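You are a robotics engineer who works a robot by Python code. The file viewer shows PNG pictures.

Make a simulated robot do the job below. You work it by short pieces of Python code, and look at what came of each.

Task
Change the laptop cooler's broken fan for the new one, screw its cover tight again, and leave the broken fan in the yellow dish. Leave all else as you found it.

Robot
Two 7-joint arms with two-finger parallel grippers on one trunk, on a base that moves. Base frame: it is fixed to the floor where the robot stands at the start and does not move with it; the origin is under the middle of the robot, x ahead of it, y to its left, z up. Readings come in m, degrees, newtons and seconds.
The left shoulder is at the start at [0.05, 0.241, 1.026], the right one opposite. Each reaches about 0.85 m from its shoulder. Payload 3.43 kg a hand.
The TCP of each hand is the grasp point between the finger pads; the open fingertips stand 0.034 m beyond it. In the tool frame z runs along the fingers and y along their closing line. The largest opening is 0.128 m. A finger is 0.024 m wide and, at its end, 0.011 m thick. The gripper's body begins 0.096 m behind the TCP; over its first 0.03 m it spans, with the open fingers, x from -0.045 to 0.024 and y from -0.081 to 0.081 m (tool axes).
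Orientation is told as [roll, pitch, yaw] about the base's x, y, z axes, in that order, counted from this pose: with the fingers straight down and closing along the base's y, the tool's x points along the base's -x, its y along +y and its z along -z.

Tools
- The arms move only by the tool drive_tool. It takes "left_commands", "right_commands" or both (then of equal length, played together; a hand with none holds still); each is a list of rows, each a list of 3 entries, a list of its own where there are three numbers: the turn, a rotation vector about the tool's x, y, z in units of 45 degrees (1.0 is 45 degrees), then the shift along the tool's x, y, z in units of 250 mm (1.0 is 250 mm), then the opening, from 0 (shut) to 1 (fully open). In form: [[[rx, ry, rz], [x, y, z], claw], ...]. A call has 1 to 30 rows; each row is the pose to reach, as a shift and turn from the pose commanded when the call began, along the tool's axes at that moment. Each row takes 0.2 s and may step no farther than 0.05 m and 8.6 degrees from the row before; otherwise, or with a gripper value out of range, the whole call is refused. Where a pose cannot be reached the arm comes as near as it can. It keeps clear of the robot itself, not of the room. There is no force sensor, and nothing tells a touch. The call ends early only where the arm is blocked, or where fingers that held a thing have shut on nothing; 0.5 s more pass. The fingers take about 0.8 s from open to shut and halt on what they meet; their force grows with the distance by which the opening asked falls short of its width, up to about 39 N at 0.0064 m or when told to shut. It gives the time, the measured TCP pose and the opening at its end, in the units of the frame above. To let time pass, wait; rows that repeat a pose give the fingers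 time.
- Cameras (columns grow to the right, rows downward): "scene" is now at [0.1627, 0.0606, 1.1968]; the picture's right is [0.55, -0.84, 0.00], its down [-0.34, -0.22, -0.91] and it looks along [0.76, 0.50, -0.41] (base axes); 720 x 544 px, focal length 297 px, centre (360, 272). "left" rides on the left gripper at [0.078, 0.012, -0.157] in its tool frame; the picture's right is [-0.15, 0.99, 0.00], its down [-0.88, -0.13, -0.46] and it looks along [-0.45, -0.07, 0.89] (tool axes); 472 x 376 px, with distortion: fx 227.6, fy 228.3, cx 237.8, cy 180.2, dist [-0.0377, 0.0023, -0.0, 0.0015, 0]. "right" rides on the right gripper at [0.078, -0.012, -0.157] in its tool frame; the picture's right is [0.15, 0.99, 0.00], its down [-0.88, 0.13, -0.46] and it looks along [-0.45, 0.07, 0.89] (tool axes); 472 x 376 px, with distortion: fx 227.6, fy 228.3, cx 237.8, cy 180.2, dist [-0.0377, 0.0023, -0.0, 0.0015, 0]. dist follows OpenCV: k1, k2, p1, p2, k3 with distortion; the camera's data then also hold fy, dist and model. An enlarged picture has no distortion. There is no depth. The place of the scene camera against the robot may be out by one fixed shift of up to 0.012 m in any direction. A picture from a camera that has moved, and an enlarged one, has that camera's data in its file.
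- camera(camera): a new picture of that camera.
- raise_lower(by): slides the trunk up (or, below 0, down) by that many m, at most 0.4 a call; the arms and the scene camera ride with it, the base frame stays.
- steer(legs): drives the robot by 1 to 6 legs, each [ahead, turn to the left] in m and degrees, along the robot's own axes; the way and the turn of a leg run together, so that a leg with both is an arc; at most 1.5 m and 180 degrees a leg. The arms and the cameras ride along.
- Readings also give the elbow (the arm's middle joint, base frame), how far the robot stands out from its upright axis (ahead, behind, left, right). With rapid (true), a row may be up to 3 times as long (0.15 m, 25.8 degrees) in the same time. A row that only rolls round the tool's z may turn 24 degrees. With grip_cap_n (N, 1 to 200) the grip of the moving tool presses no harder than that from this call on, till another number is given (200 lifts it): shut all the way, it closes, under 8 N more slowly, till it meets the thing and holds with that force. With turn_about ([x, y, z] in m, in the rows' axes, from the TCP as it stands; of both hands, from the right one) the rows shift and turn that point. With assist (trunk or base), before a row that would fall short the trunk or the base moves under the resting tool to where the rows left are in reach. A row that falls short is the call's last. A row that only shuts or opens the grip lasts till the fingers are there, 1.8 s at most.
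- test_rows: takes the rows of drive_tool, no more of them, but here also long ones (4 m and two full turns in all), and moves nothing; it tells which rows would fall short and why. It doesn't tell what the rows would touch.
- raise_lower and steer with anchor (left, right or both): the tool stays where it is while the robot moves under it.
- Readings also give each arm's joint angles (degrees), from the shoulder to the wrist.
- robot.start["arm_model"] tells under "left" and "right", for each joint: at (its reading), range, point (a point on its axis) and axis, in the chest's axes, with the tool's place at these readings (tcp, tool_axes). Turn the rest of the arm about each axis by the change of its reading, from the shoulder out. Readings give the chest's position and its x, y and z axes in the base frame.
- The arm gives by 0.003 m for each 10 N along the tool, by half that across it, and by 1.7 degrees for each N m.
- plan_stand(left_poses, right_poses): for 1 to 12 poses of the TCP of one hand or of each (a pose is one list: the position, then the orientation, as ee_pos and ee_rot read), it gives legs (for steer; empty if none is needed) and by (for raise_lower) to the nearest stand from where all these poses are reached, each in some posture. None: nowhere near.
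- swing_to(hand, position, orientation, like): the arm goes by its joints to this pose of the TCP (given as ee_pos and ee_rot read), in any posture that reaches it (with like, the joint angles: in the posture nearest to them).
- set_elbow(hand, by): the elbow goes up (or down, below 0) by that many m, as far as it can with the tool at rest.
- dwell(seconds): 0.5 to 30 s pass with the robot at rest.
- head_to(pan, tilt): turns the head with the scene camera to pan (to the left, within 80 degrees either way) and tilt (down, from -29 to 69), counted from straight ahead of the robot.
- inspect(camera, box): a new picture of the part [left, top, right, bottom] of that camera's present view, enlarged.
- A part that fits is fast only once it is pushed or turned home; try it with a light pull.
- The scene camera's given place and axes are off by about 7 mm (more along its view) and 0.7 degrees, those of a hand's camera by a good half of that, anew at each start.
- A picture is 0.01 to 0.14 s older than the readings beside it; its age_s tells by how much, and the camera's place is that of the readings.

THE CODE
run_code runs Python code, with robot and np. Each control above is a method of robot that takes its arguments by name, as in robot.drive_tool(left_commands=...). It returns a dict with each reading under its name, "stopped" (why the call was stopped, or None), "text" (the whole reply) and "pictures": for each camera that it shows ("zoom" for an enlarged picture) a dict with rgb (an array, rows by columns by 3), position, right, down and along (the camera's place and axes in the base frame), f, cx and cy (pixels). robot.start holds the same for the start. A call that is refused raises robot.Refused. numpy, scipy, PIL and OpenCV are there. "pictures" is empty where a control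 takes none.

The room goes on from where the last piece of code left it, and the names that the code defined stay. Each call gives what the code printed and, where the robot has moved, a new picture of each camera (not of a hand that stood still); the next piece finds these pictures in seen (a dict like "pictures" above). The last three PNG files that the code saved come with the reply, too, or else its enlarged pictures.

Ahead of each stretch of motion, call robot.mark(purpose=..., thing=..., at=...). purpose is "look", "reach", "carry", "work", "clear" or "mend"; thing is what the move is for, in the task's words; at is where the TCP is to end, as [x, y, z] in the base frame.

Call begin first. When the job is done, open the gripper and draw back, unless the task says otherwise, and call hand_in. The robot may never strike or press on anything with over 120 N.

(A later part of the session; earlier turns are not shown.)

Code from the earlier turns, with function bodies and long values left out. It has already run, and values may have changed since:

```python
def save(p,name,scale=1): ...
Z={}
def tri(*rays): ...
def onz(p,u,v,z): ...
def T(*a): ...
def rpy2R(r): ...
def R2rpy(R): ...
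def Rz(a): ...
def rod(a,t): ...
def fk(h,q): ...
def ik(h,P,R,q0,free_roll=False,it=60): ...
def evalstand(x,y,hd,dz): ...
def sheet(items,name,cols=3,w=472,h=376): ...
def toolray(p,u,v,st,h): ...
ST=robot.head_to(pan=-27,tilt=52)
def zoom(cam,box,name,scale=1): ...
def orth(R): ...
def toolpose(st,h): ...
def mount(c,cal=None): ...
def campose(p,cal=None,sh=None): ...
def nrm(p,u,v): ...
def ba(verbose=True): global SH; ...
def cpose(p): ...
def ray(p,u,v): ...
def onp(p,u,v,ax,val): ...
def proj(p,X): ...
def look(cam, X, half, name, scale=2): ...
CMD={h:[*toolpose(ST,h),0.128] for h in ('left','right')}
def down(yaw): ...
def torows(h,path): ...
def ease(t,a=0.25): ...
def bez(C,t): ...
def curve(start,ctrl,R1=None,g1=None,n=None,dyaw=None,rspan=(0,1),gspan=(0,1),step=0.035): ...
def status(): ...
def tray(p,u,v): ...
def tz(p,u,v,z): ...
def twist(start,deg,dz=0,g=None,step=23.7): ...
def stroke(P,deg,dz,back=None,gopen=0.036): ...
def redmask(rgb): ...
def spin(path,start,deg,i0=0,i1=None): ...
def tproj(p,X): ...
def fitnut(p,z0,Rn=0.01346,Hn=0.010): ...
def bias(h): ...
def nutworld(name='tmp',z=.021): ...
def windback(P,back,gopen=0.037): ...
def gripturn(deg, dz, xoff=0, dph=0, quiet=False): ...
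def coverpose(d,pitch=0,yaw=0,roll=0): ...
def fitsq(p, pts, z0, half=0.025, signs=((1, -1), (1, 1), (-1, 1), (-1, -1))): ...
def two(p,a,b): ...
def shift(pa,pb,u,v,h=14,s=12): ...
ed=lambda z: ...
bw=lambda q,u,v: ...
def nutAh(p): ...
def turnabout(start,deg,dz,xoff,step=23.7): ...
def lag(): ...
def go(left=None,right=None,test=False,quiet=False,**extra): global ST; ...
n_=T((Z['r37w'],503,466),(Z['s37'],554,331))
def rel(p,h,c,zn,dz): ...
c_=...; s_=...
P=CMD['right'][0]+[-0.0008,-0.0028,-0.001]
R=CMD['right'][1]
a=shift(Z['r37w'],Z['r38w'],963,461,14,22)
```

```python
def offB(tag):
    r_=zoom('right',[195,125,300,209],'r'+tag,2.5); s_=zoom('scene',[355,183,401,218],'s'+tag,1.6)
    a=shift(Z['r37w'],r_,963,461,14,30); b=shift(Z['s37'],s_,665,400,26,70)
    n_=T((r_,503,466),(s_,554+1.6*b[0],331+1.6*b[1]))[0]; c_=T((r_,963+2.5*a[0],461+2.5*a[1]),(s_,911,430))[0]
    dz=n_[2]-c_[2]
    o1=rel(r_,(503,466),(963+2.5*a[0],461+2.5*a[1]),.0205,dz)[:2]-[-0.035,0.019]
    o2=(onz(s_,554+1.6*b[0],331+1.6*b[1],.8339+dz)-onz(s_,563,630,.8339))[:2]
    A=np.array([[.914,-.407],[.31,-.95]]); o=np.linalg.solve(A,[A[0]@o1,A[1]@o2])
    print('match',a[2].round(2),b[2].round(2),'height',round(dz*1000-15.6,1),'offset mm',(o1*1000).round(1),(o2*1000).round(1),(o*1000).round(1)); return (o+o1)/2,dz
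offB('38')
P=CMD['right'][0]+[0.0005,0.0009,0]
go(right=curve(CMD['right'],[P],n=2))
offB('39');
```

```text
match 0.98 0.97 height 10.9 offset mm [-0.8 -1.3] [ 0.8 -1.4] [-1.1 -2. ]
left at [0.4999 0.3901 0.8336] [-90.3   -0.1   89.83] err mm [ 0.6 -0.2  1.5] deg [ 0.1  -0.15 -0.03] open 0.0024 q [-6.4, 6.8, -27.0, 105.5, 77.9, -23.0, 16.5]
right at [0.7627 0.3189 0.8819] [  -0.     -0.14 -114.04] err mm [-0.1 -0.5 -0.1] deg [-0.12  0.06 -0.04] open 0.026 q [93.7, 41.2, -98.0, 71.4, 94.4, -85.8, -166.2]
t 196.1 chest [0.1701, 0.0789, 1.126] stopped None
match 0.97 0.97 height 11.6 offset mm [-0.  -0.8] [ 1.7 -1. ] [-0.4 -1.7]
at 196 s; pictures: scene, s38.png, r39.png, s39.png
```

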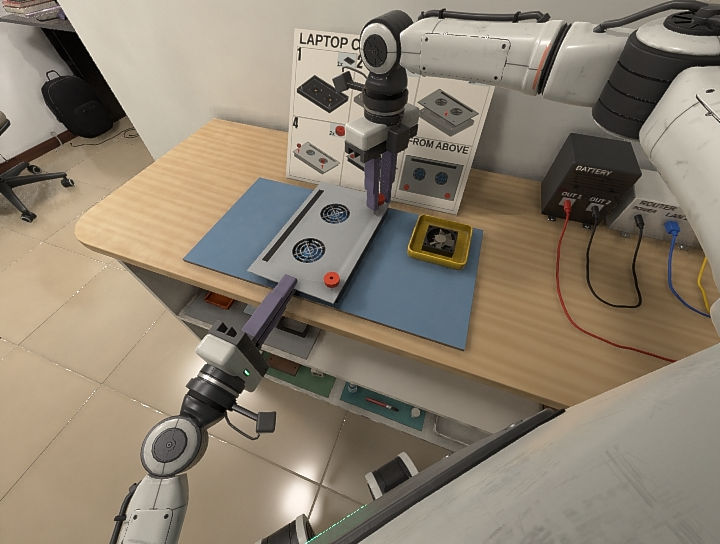

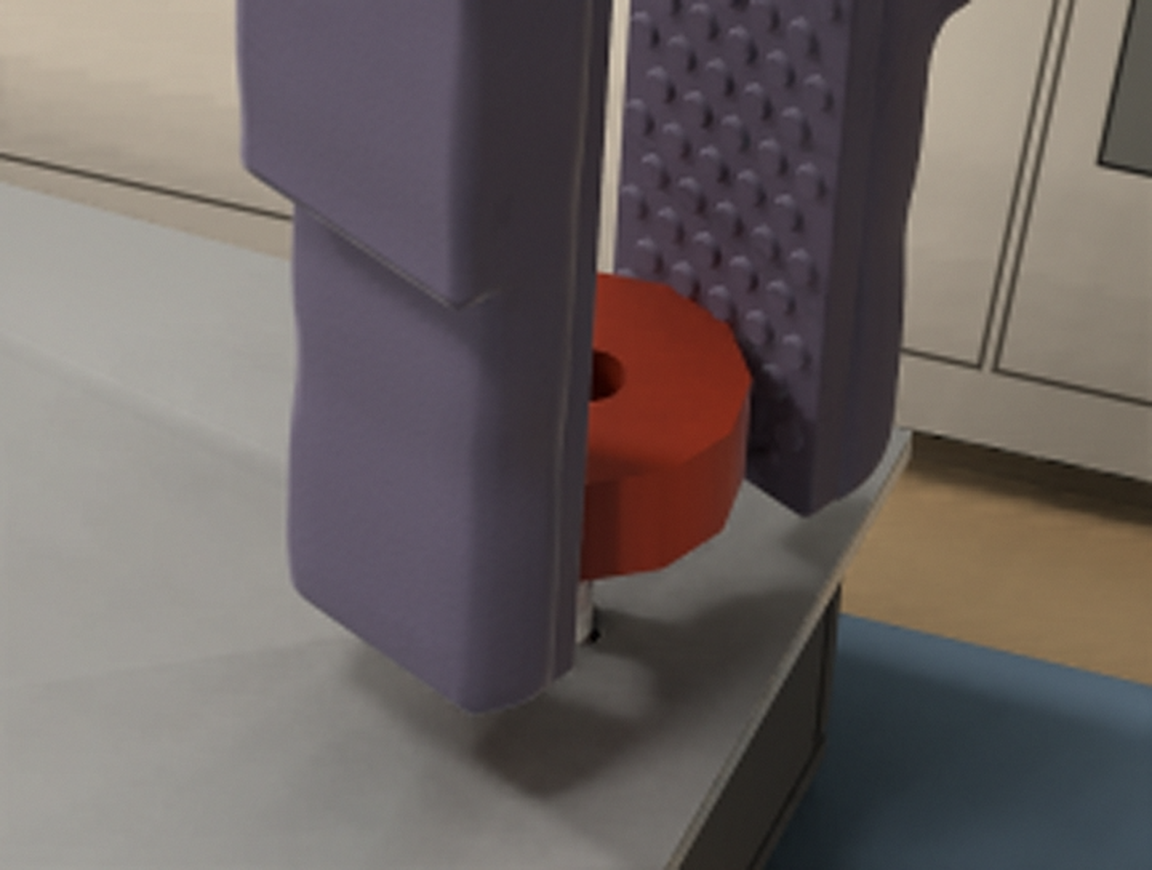

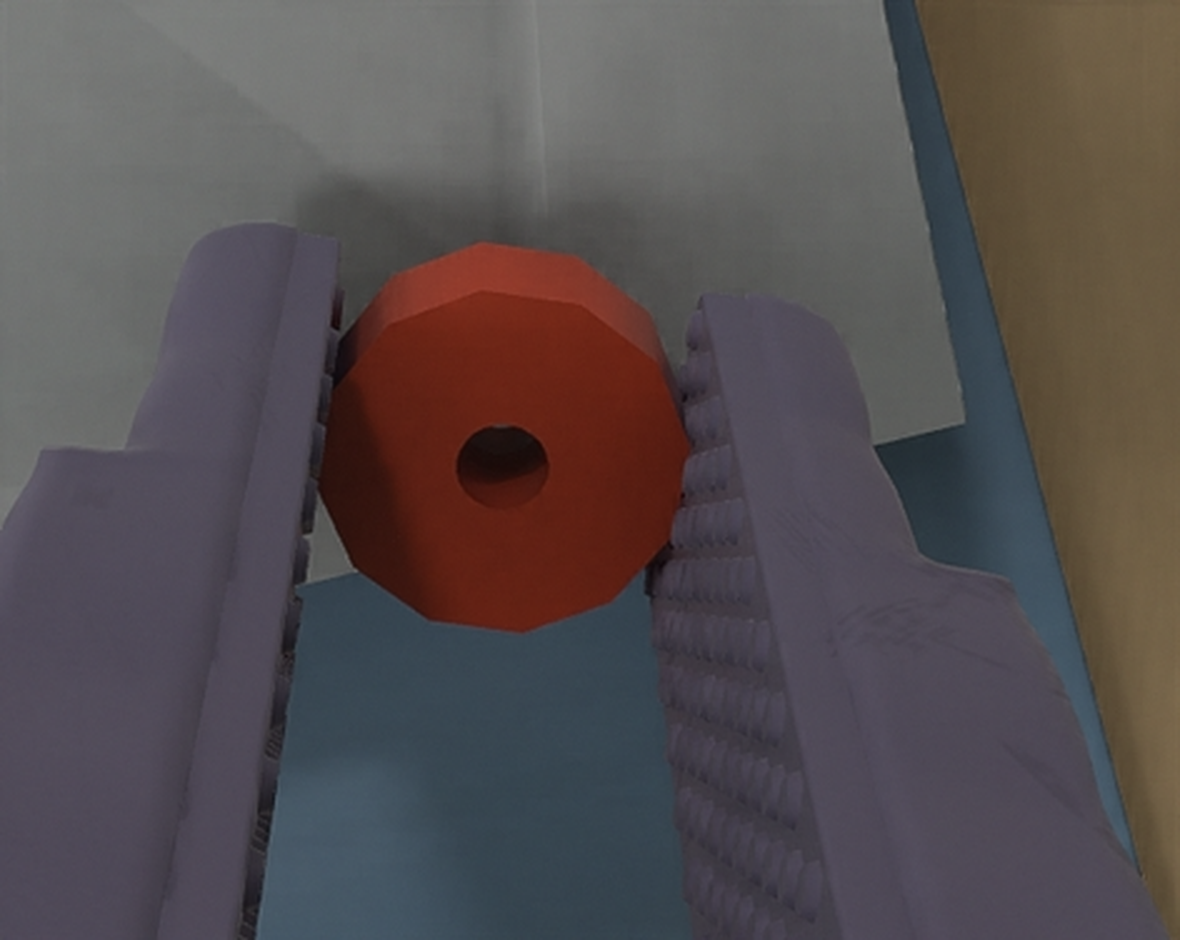

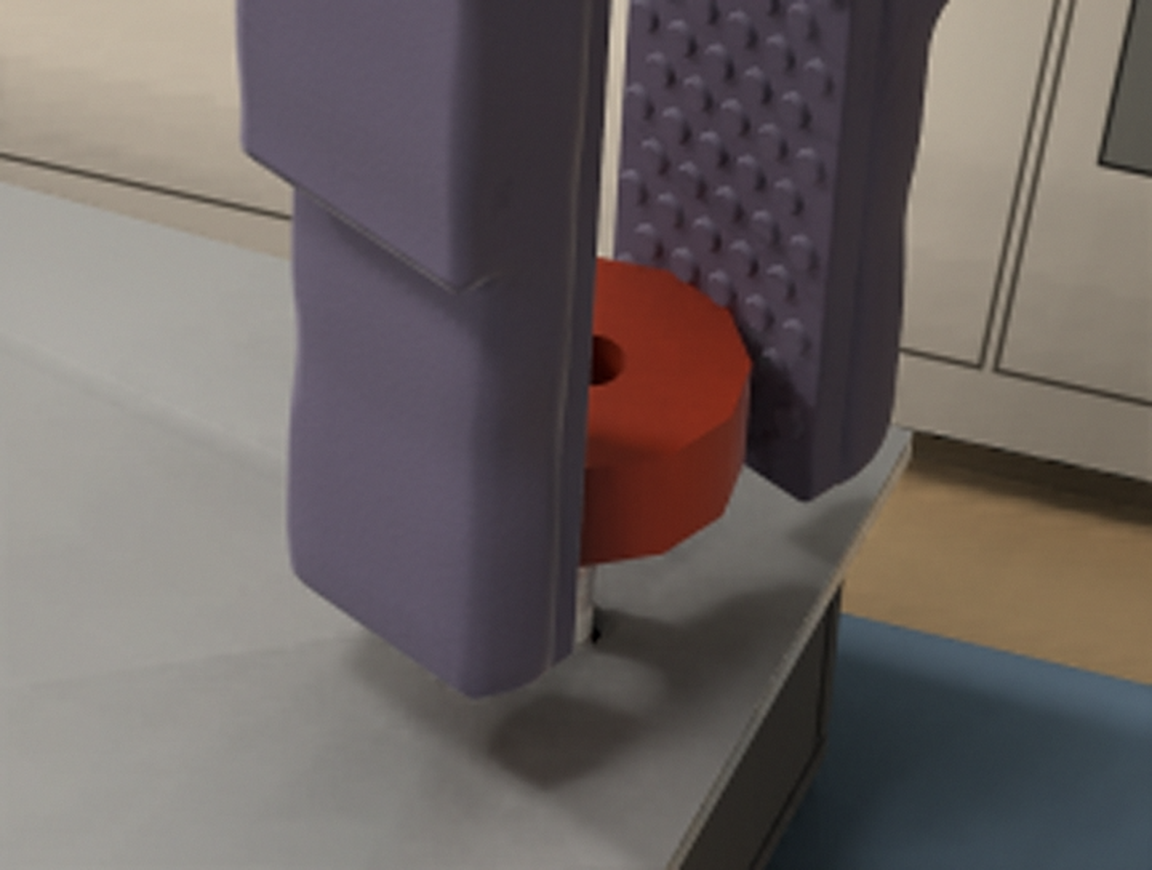

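```python
P=CMD['right'][0]+[0.0,0.0011,0]
go(right=[[P-[0,0,d],R,0.0] for d in (0,0.0005,0.002,0.0035,0.0045)])
offB('40');
```

```text
left at [0.4999 0.39   0.8336] [-90.3   -0.1   89.83] err mm [ 0.6 -0.3  1.5] deg [ 0.1  -0.15 -0.03] open 0.0024 q [-6.4, 6.8, -27.0, 105.5, 77.9, -23.0, 16.5]
right at [0.7631 0.3208 0.8778] [  -0.03   -0.09 -114.08] err mm [0.2 0.3 0.3] deg [-0.07  0.06 -0.08] open 0.026 q [93.2, 40.9, -97.9, 70.9, 94.2, -85.4, -166.3]
t 197.4 chest [0.1701, 0.0788, 1.126] stopped None
match 0.97 0.9 height 7.4 offset mm [0.1 0.8] [1.8 0.7] [-0.2  0. ]
at 197 s; pictures: scene, right, r40.png, s40.png
```

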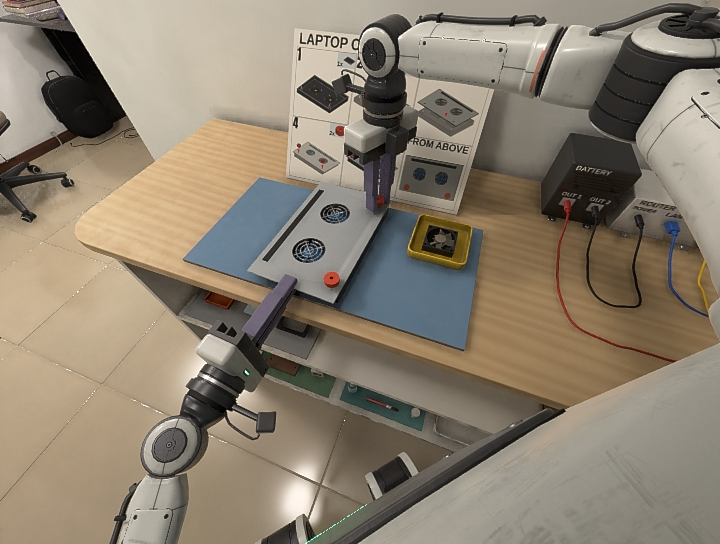

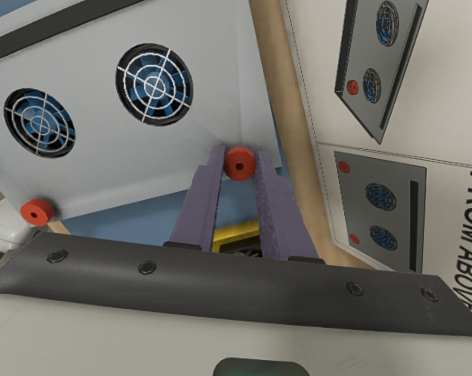

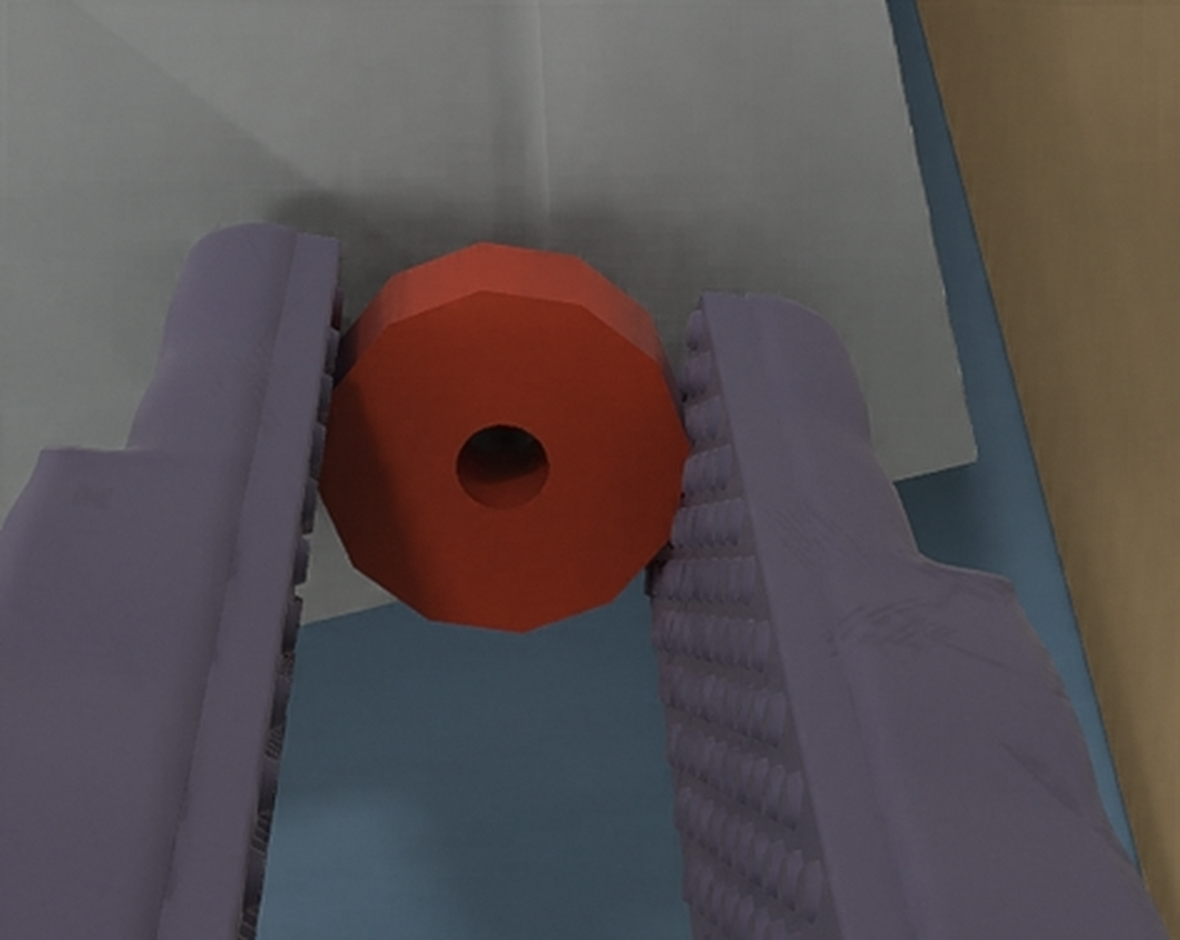

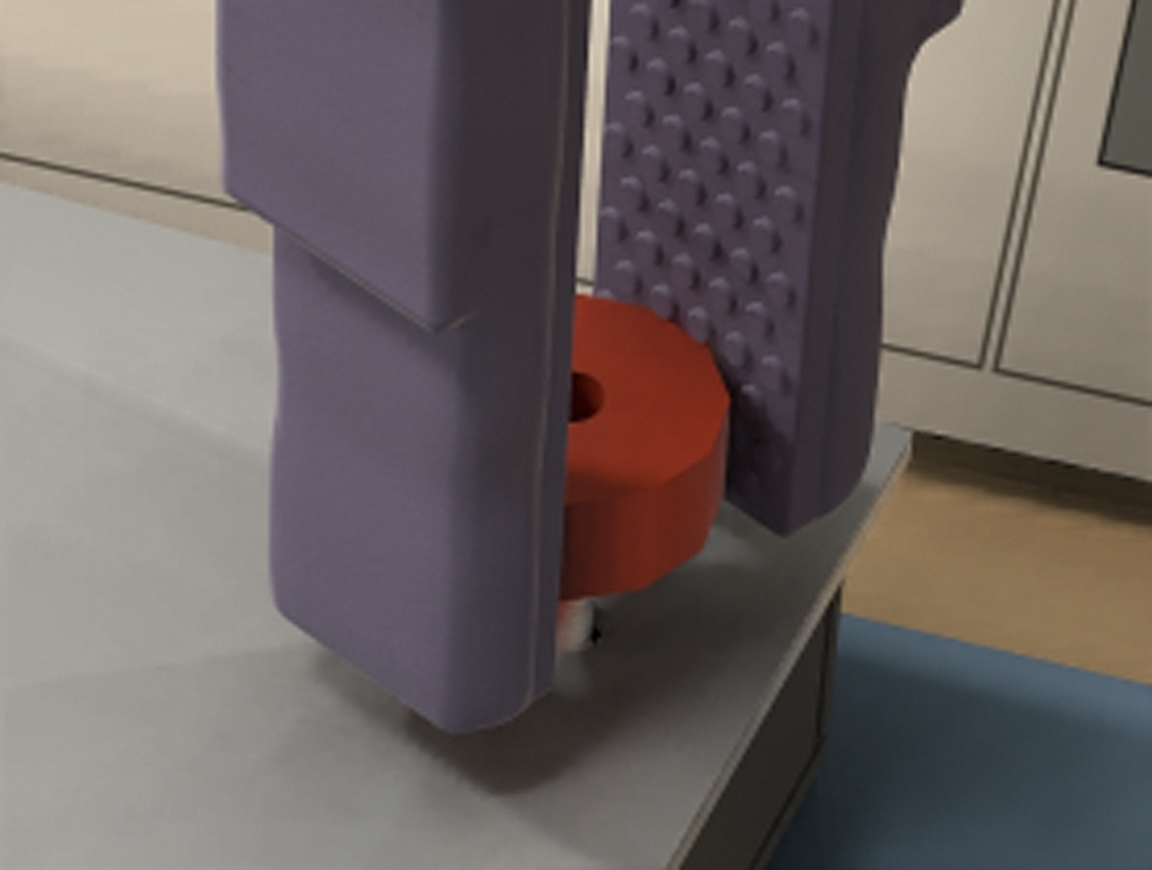

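```python
P,R,_=CMD['right']
robot.mark(purpose='work',thing='far thumb nut (screw on)',at=list(P-[0,0,.0058]))
go(right=[[P-[0,0,d],R,0.0] for d in (0.0017,0.0034,0.0049)])
o,dz=offB('41')
if dz*1000-15.6<4.8:
    go(right=turnabout(CMD['right'],-330,-0.0009,0.0014))
    print(nutworld('r42'))
```

```text
left at [0.5    0.3898 0.8336] [-90.35  -0.06  89.77] err mm [ 0.7 -0.4  1.5] deg [ 0.06 -0.2  -0.09] open 0.0024 q [-6.4, 6.8, -27.0, 105.5, 78.0, -23.1, 16.4]
right at [0.7629 0.3199 0.8731] [  -0.08   -0.04 -114.01] err mm [ 0.1 -0.6  0.6] deg [ 0.    0.09 -0.01] open 0.026 q [92.7, 41.1, -97.9, 71.2, 94.0, -84.9, -166.3]
t 198.2 chest [0.1702, 0.079, 1.126] stopped None
match 0.97 0.75 height 2.6 offset mm [0.3 0.2] [ 2.1 -0. ] [-0.2 -0.8]
left at [0.5002 0.3899 0.8338] [-90.31  -0.09  89.77] err mm [ 0.9 -0.4  1.7] deg [ 0.09 -0.16 -0.09] open 0.0024 q [-6.3, 6.8, -27.0, 105.5, 77.8, -23.1, 16.7]
right at [0.7639 0.32   0.8725] [ -0.06  -0.32 -84.1 ] err mm [ 0.3 -0.3  0.9] deg [-0.32  0.03 -0.1 ] open 0.026 q [98.0, 39.8, -107.5, 70.5, 100.0, -80.8, 163.0]
t 201.6 chest [0.17, 0.0785, 1.1257] stopped None
(array([0.7637, 0.3218, 0.8534]), array([0.0019, 0.    , 0.0191]), np.float64(15.332196048726138))
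at 202 s; pictures: scene, right, r41.png, s41.png, r42.png
```

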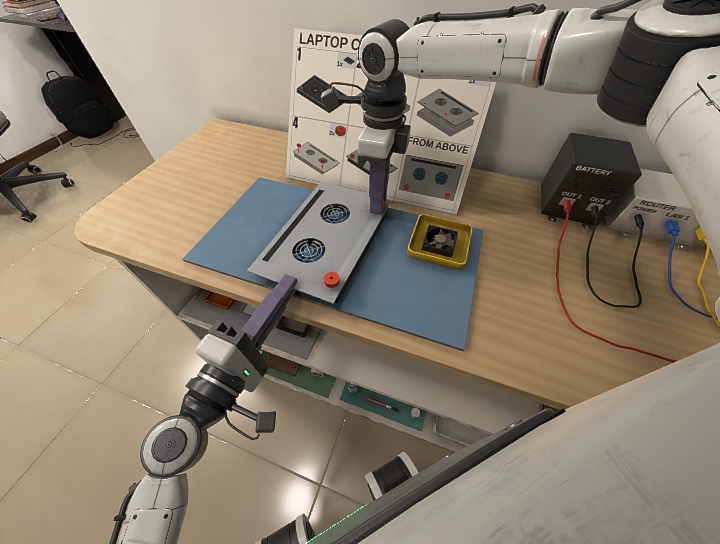

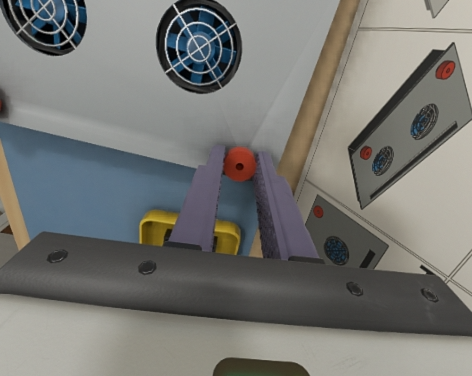

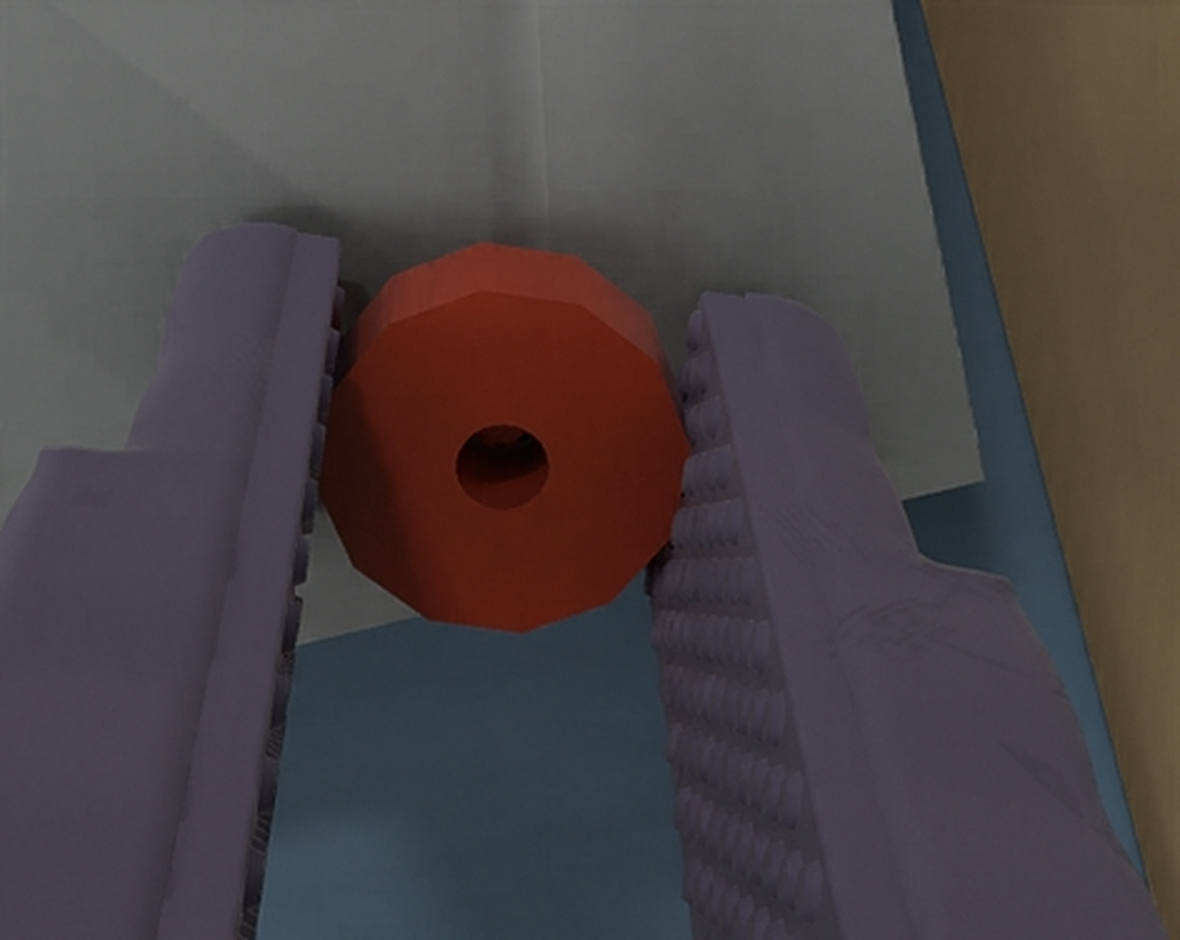

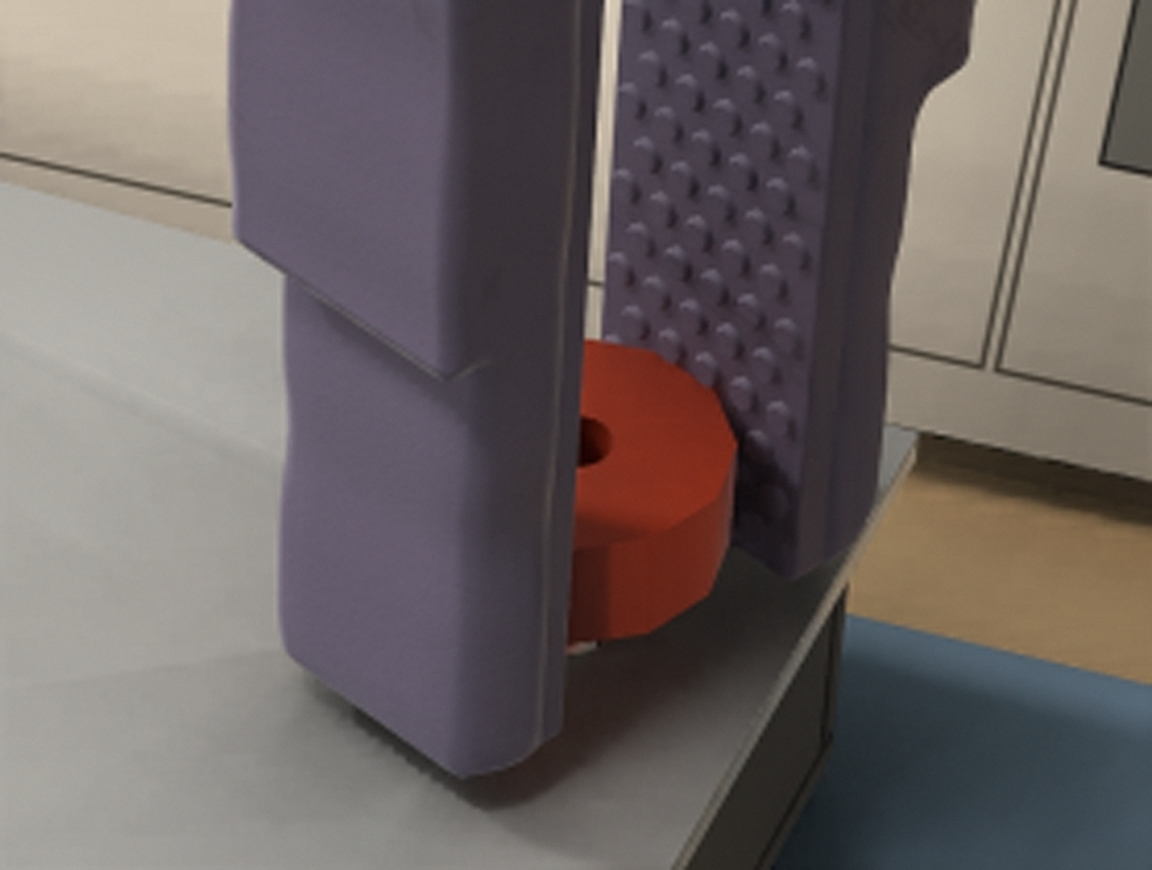

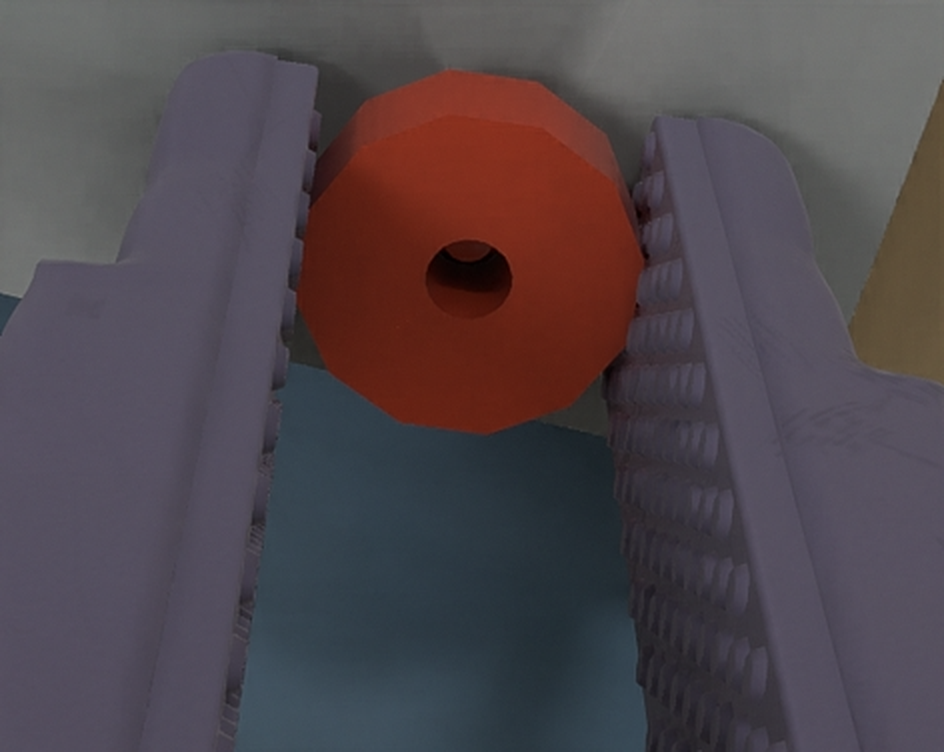

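```python
ws=[np.array([0.7637,0.3218]),np.array([0.7637,0.3215])]
for k in (2,3,4):
    hB=3.0-0.917*(k-2)
    tgt=np.r_[np.mean(ws[-4:],0)-[0.0001,0.0002],0.8712+hB/1000]
    robot.mark(purpose='work',thing='far thumb nut (screw on)',at=list(tgt-[0,0,.001]))
    if windback(tgt,330): break
    w,x,ph0=nutworld('oB%d'%k); print('open',w,x,ph0,ST['right_joint angles'][6]); ws.append(w[:2]); zoom('scene',[355,183,401,218],'soB%d'%k,1)
    if np.hypot(x[0],x[1])>0.0024: print('off centre'); break
    if gripturn(-330,-0.001,x[0],quiet=True): break
    w,x,ph=nutworld('tB%d'%k); print('turned',w,x,ph,ST['right_opening'],ST['right_joint angles'][6],lag()); ws.append(w[:2])
    if abs(ph-ph0)>5: break
status()
sheet([Z[n] for n in ('soB2','soB3','soB4','tB2','tB3','tB4') if n in Z],'a.png')
```

```text
open [0.7634 0.3218 0.8527] [0.0008 0.0007 0.0215] 15.898964672663926 -166.6
turned [0.7627 0.3217 0.852 ] [ 0.001  -0.      0.0213] 17.083175679255852 0.0248 163.1 [-0.36, -0.07]
open [0.7635 0.3222 0.8519] [0.001  0.0014 0.021 ] 17.429265406550783 -166.5
turned [0.7643 0.3233 0.8515] [0.0011 0.     0.0209] 15.807514885489228 0.025 162.7 [0.09, 0.12]
open [0.7639 0.3228 0.8518] [0.0006 0.001  0.0215] 15.912897169634684 -166.7
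turned [0.7643 0.3225 0.8509] [0.0009 0.     0.0219] 15.499423234362323 0.0258 163.2 [-0.29, 0.07]
left at [0.5007 0.3898 0.8342] [-90.37  -0.07  89.93] err mm [ 1.4 -0.5  2. ] deg [ 0.07 -0.22  0.07] open 0.0024 q [-6.3, 6.9, -27.2, 105.7, 77.5, -22.7, 17.1]
right at [0.7644 0.3216 0.8727] [  0.01  -0.15 -84.29] err mm [ 0.7 -0.4  1.4] deg [-0.14 -0.02 -0.29] open 0.0258 q [98.7, 39.5, -108.7, 70.5, 100.8, -80.1, 163.2]
t 226.4 chest [0.1709, 0.0784, 1.1251] stopped None
at 226 s; pictures: scene, soB4.png, tB4.png, a.png
```

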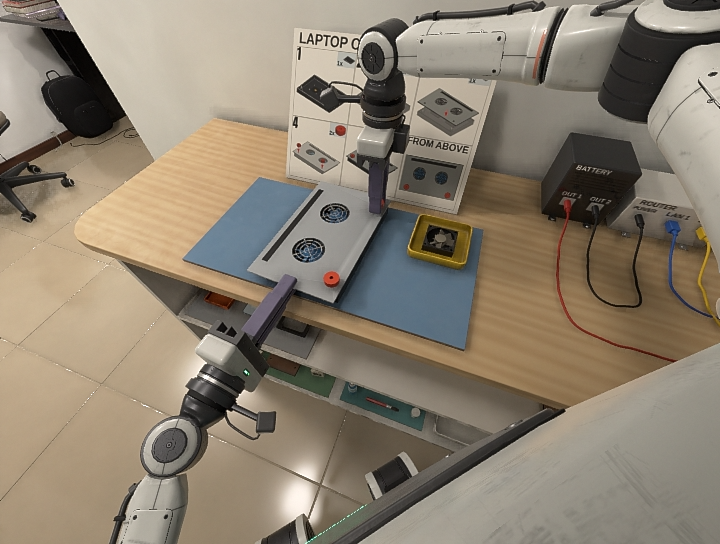

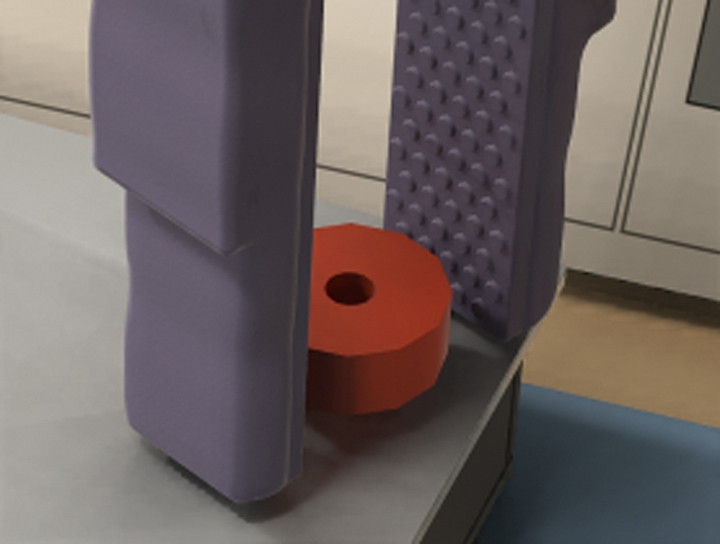

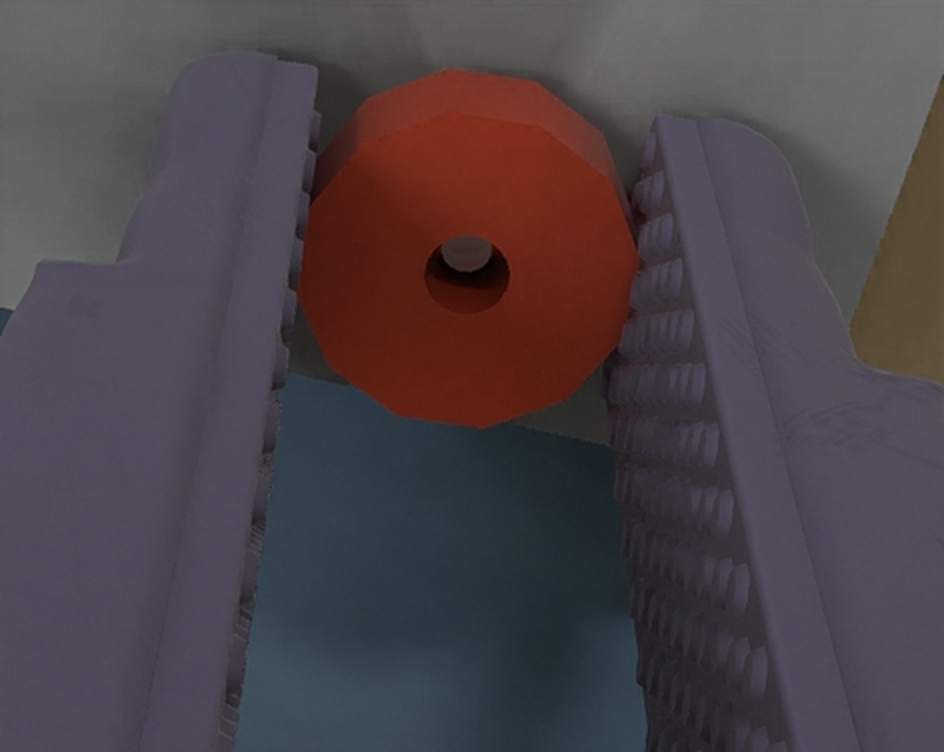

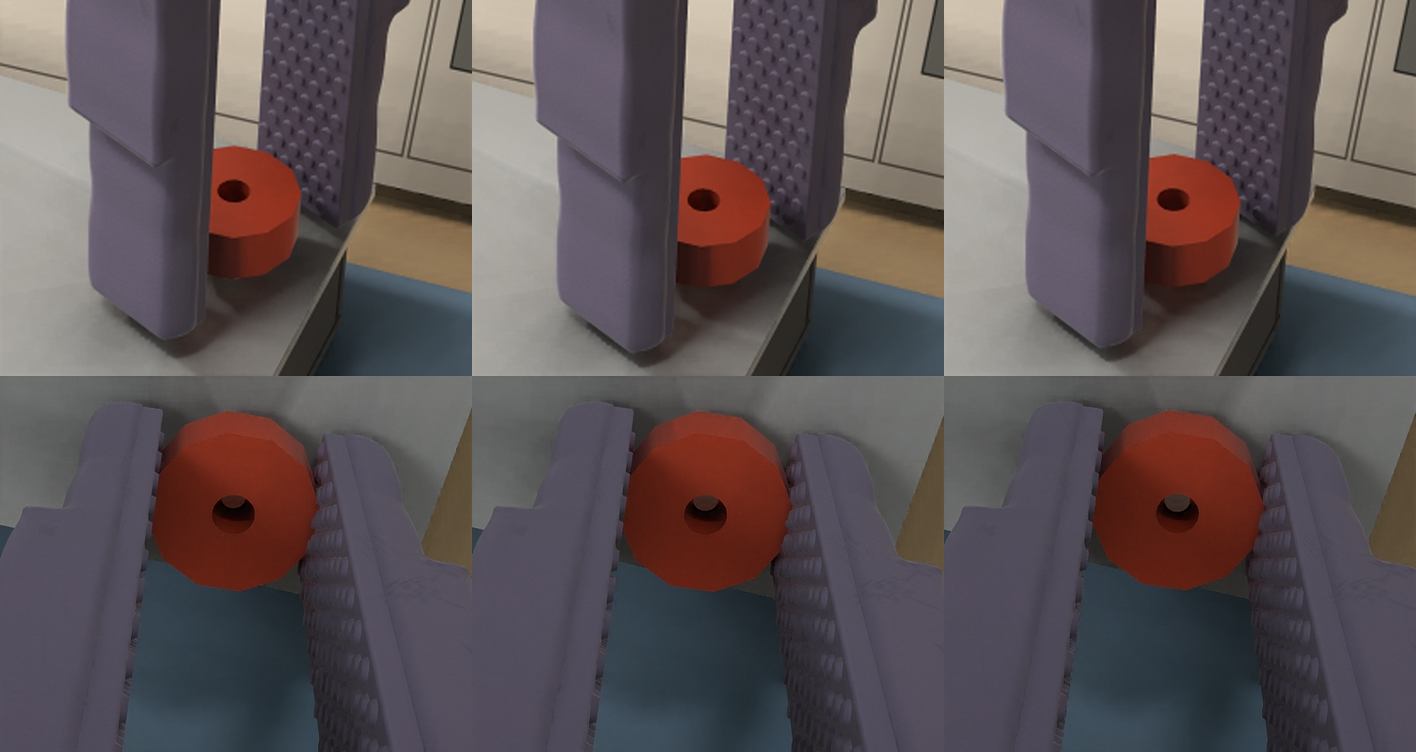

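```python
tgt=np.array([0.7642,0.3222,0.8712])
robot.mark(purpose='work',thing='far thumb nut (tighten)',at=list(tgt))
windback(tgt,330)
w,x,ph0=nutworld(); print('open',w,x,ph0)
assert np.hypot(x[0],x[1])<0.0022
s=[CMD['right'][0],CMD['right'][1],0.0]; tot=170
go(right=[s]+turnabout(s,-170,-0.0005,x[0]),quiet=True,grip_cap_n=25)
while True:
    w,x,ph=nutworld('r43'); slip=(ph0-ph+8)%30-8; L=lag(); print(tot,'slip',round(slip,1),'lag',L,ST['right_opening'],x)
    if ST['stopped'] or abs(slip)>6 or L[0]>0.9 or L[1]<-0.6 or tot>=315: break
    go(right=turnabout(CMD['right'],-18,-0.00005,x[0]),quiet=True); tot+=18
status(); zoom('scene',[235,175,405,305],'s43',2);
```

```text
open [0.7651 0.3222 0.8502] [0.0006 0.0001 0.0229] 15.898117580559042
170 slip -0.4 lag [0.48, 0.06] 0.0249 [ 0.0003 -0.      0.0223]
188 slip 0.2 lag [0.39, 0.04] 0.025 [ 0.0003 -0.0001  0.0225]
206 slip 1.4 lag [0.41, 0.05] 0.0252 [ 0.0005 -0.0001  0.0223]
224 slip 5.4 lag [0.35, 0.08] 0.025 [ 0.0004 -0.0001  0.0222]
242 slip -7.9 lag [0.34, 0.09] 0.0258 [ 0.0004 -0.0001  0.0223]
left at [0.4998 0.3904 0.8334] [-90.32  -0.06  89.95] err mm [0.5 0.1 1.2] deg [ 0.06 -0.17  0.09] open 0.0024 q [-6.3, 6.9, -27.2, 105.7, 77.2, -22.7, 17.4]
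right at [0.7636 0.3224 0.8724] [-0.22 -0.03  4.34] err mm [-1.3 -0.5  1.9] deg [-0.22 -0.05  0.34] open 0.0258 q [96.1, 39.9, -104.0, 70.1, 97.8, -82.4, 74.7]
t 237.3 chest [0.1695, 0.0791, 1.1242] stopped None
at 237 s; pictures: scene, right, tmp.png, r43.png, s43.png
```

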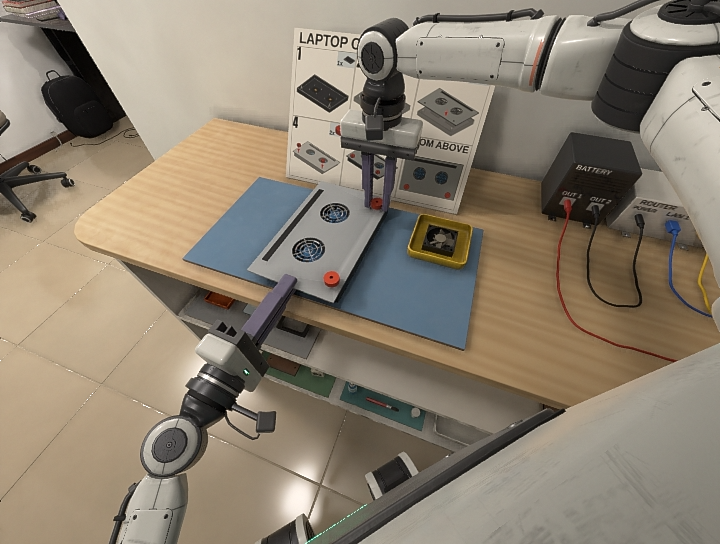

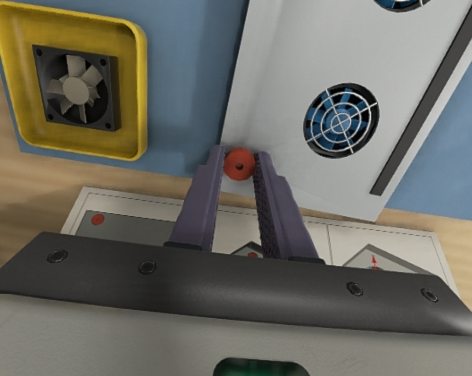

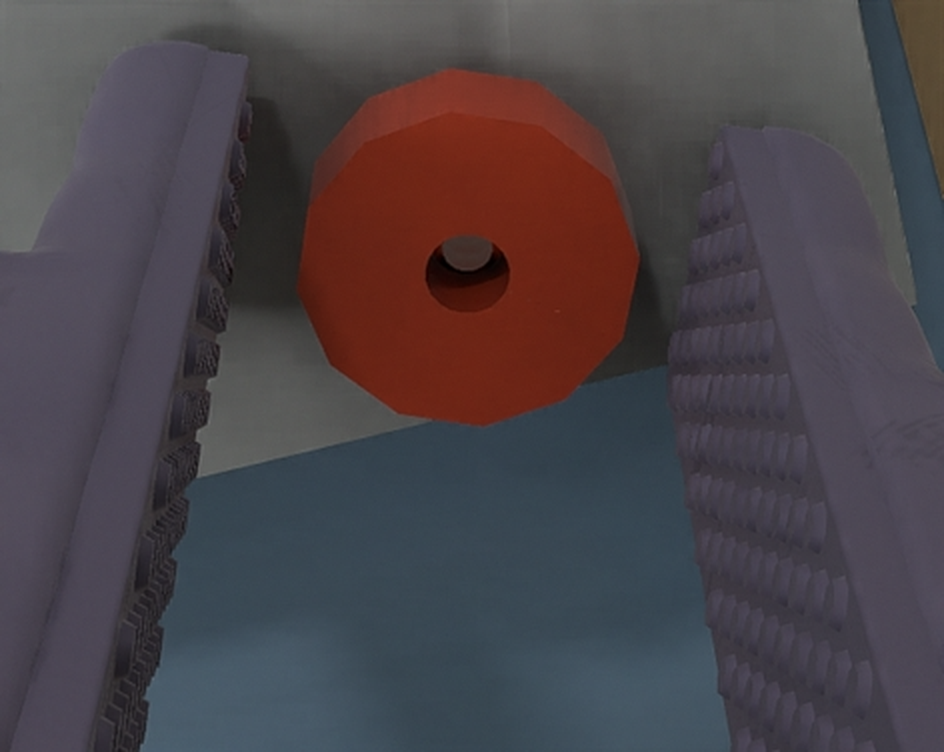

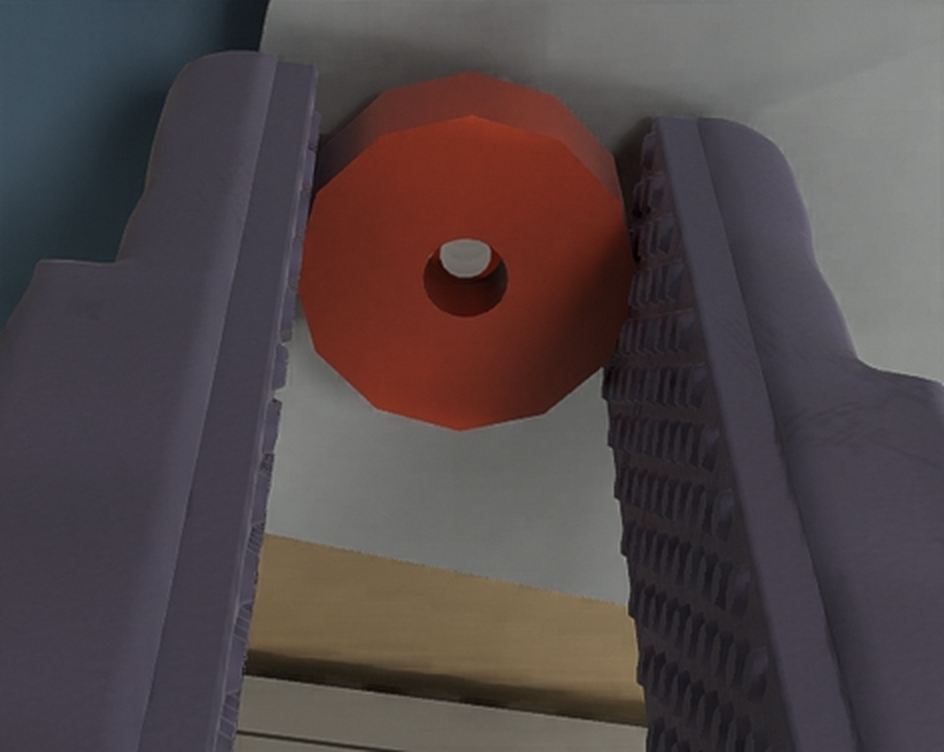

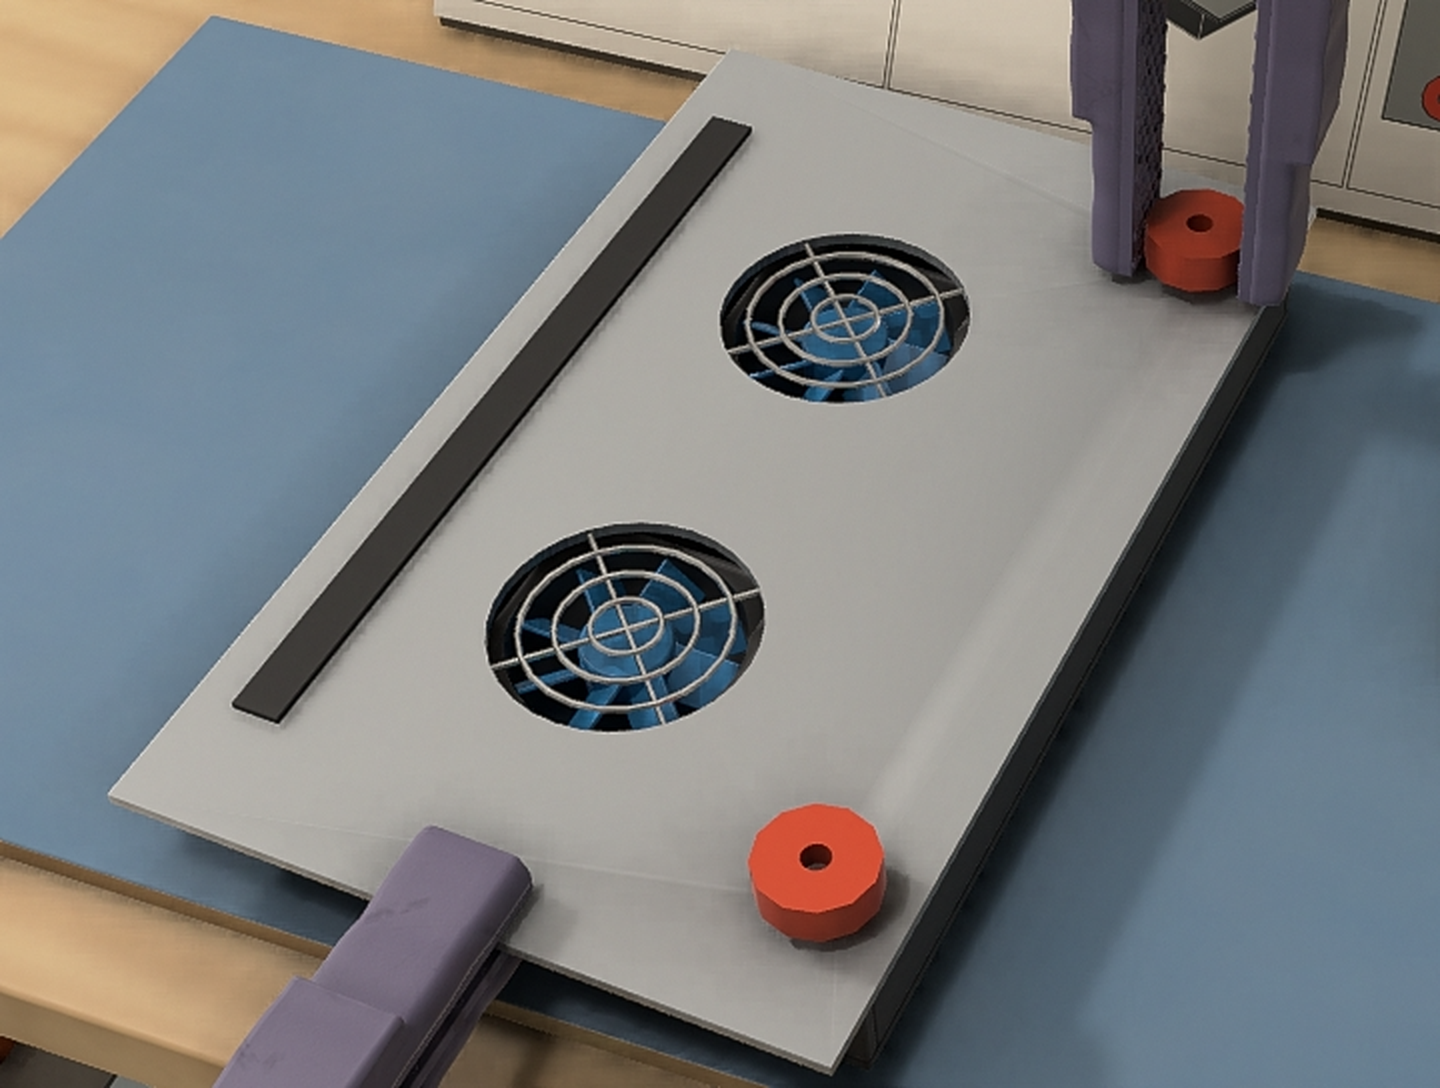

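```python
P,R,_=CMD['right']; PL,RL,_=CMD['left']
endR=np.array([0.66,0.22,0.99]); endL=np.array([0.40,0.42,0.87])
robot.mark(purpose='clear',thing='laptop cooler',at=list(endR))
go([[PL,RL,0.016]],[[P,R,0.045]],quiet=True,grip_cap_n=200)
pr=curve(CMD['right'],[P+[0,0,0.05],P+[0,0,0.09],endR],g1=0.10,n=9,gspan=(.3,1))
pl=curve(CMD['left'],[PL-[0.06,0,0],PL-[0.085,0,0],endL],g1=0.06,n=9,gspan=(.6,1))
go(pl,pr,test=True)
go(pl,pr)
zoom('scene',[170,150,500,360],'fin',2); zoom('left',[160,60,320,240],'finl',2.5); zoom('scene',[300,180,410,310],'fin2',1.8);
```

```text
9 every row is in reach
left at [0.4002 0.4188 0.8703] [-90.27  -0.06  89.86] err mm [ 0.2 -1.2  0.3] deg [ 0.06 -0.12  0.  ] open 0.0604 q [-16.4, 21.9, -17.7, 122.4, 85.8, -25.3, 21.1]
right at [0.6579 0.2204 0.9912] [-0.25  0.13  3.78] err mm [-2.1  0.4  1.2] deg [-0.26  0.11 -0.22] open 0.1007 q [113.4, 58.8, -100.0, 108.5, 104.7, -96.0, 95.6]
t 241.3 chest [0.1699, 0.0793, 1.1246] stopped None
at 241 s; pictures: scene, right, left, fin.png, finl.png, fin2.png
```

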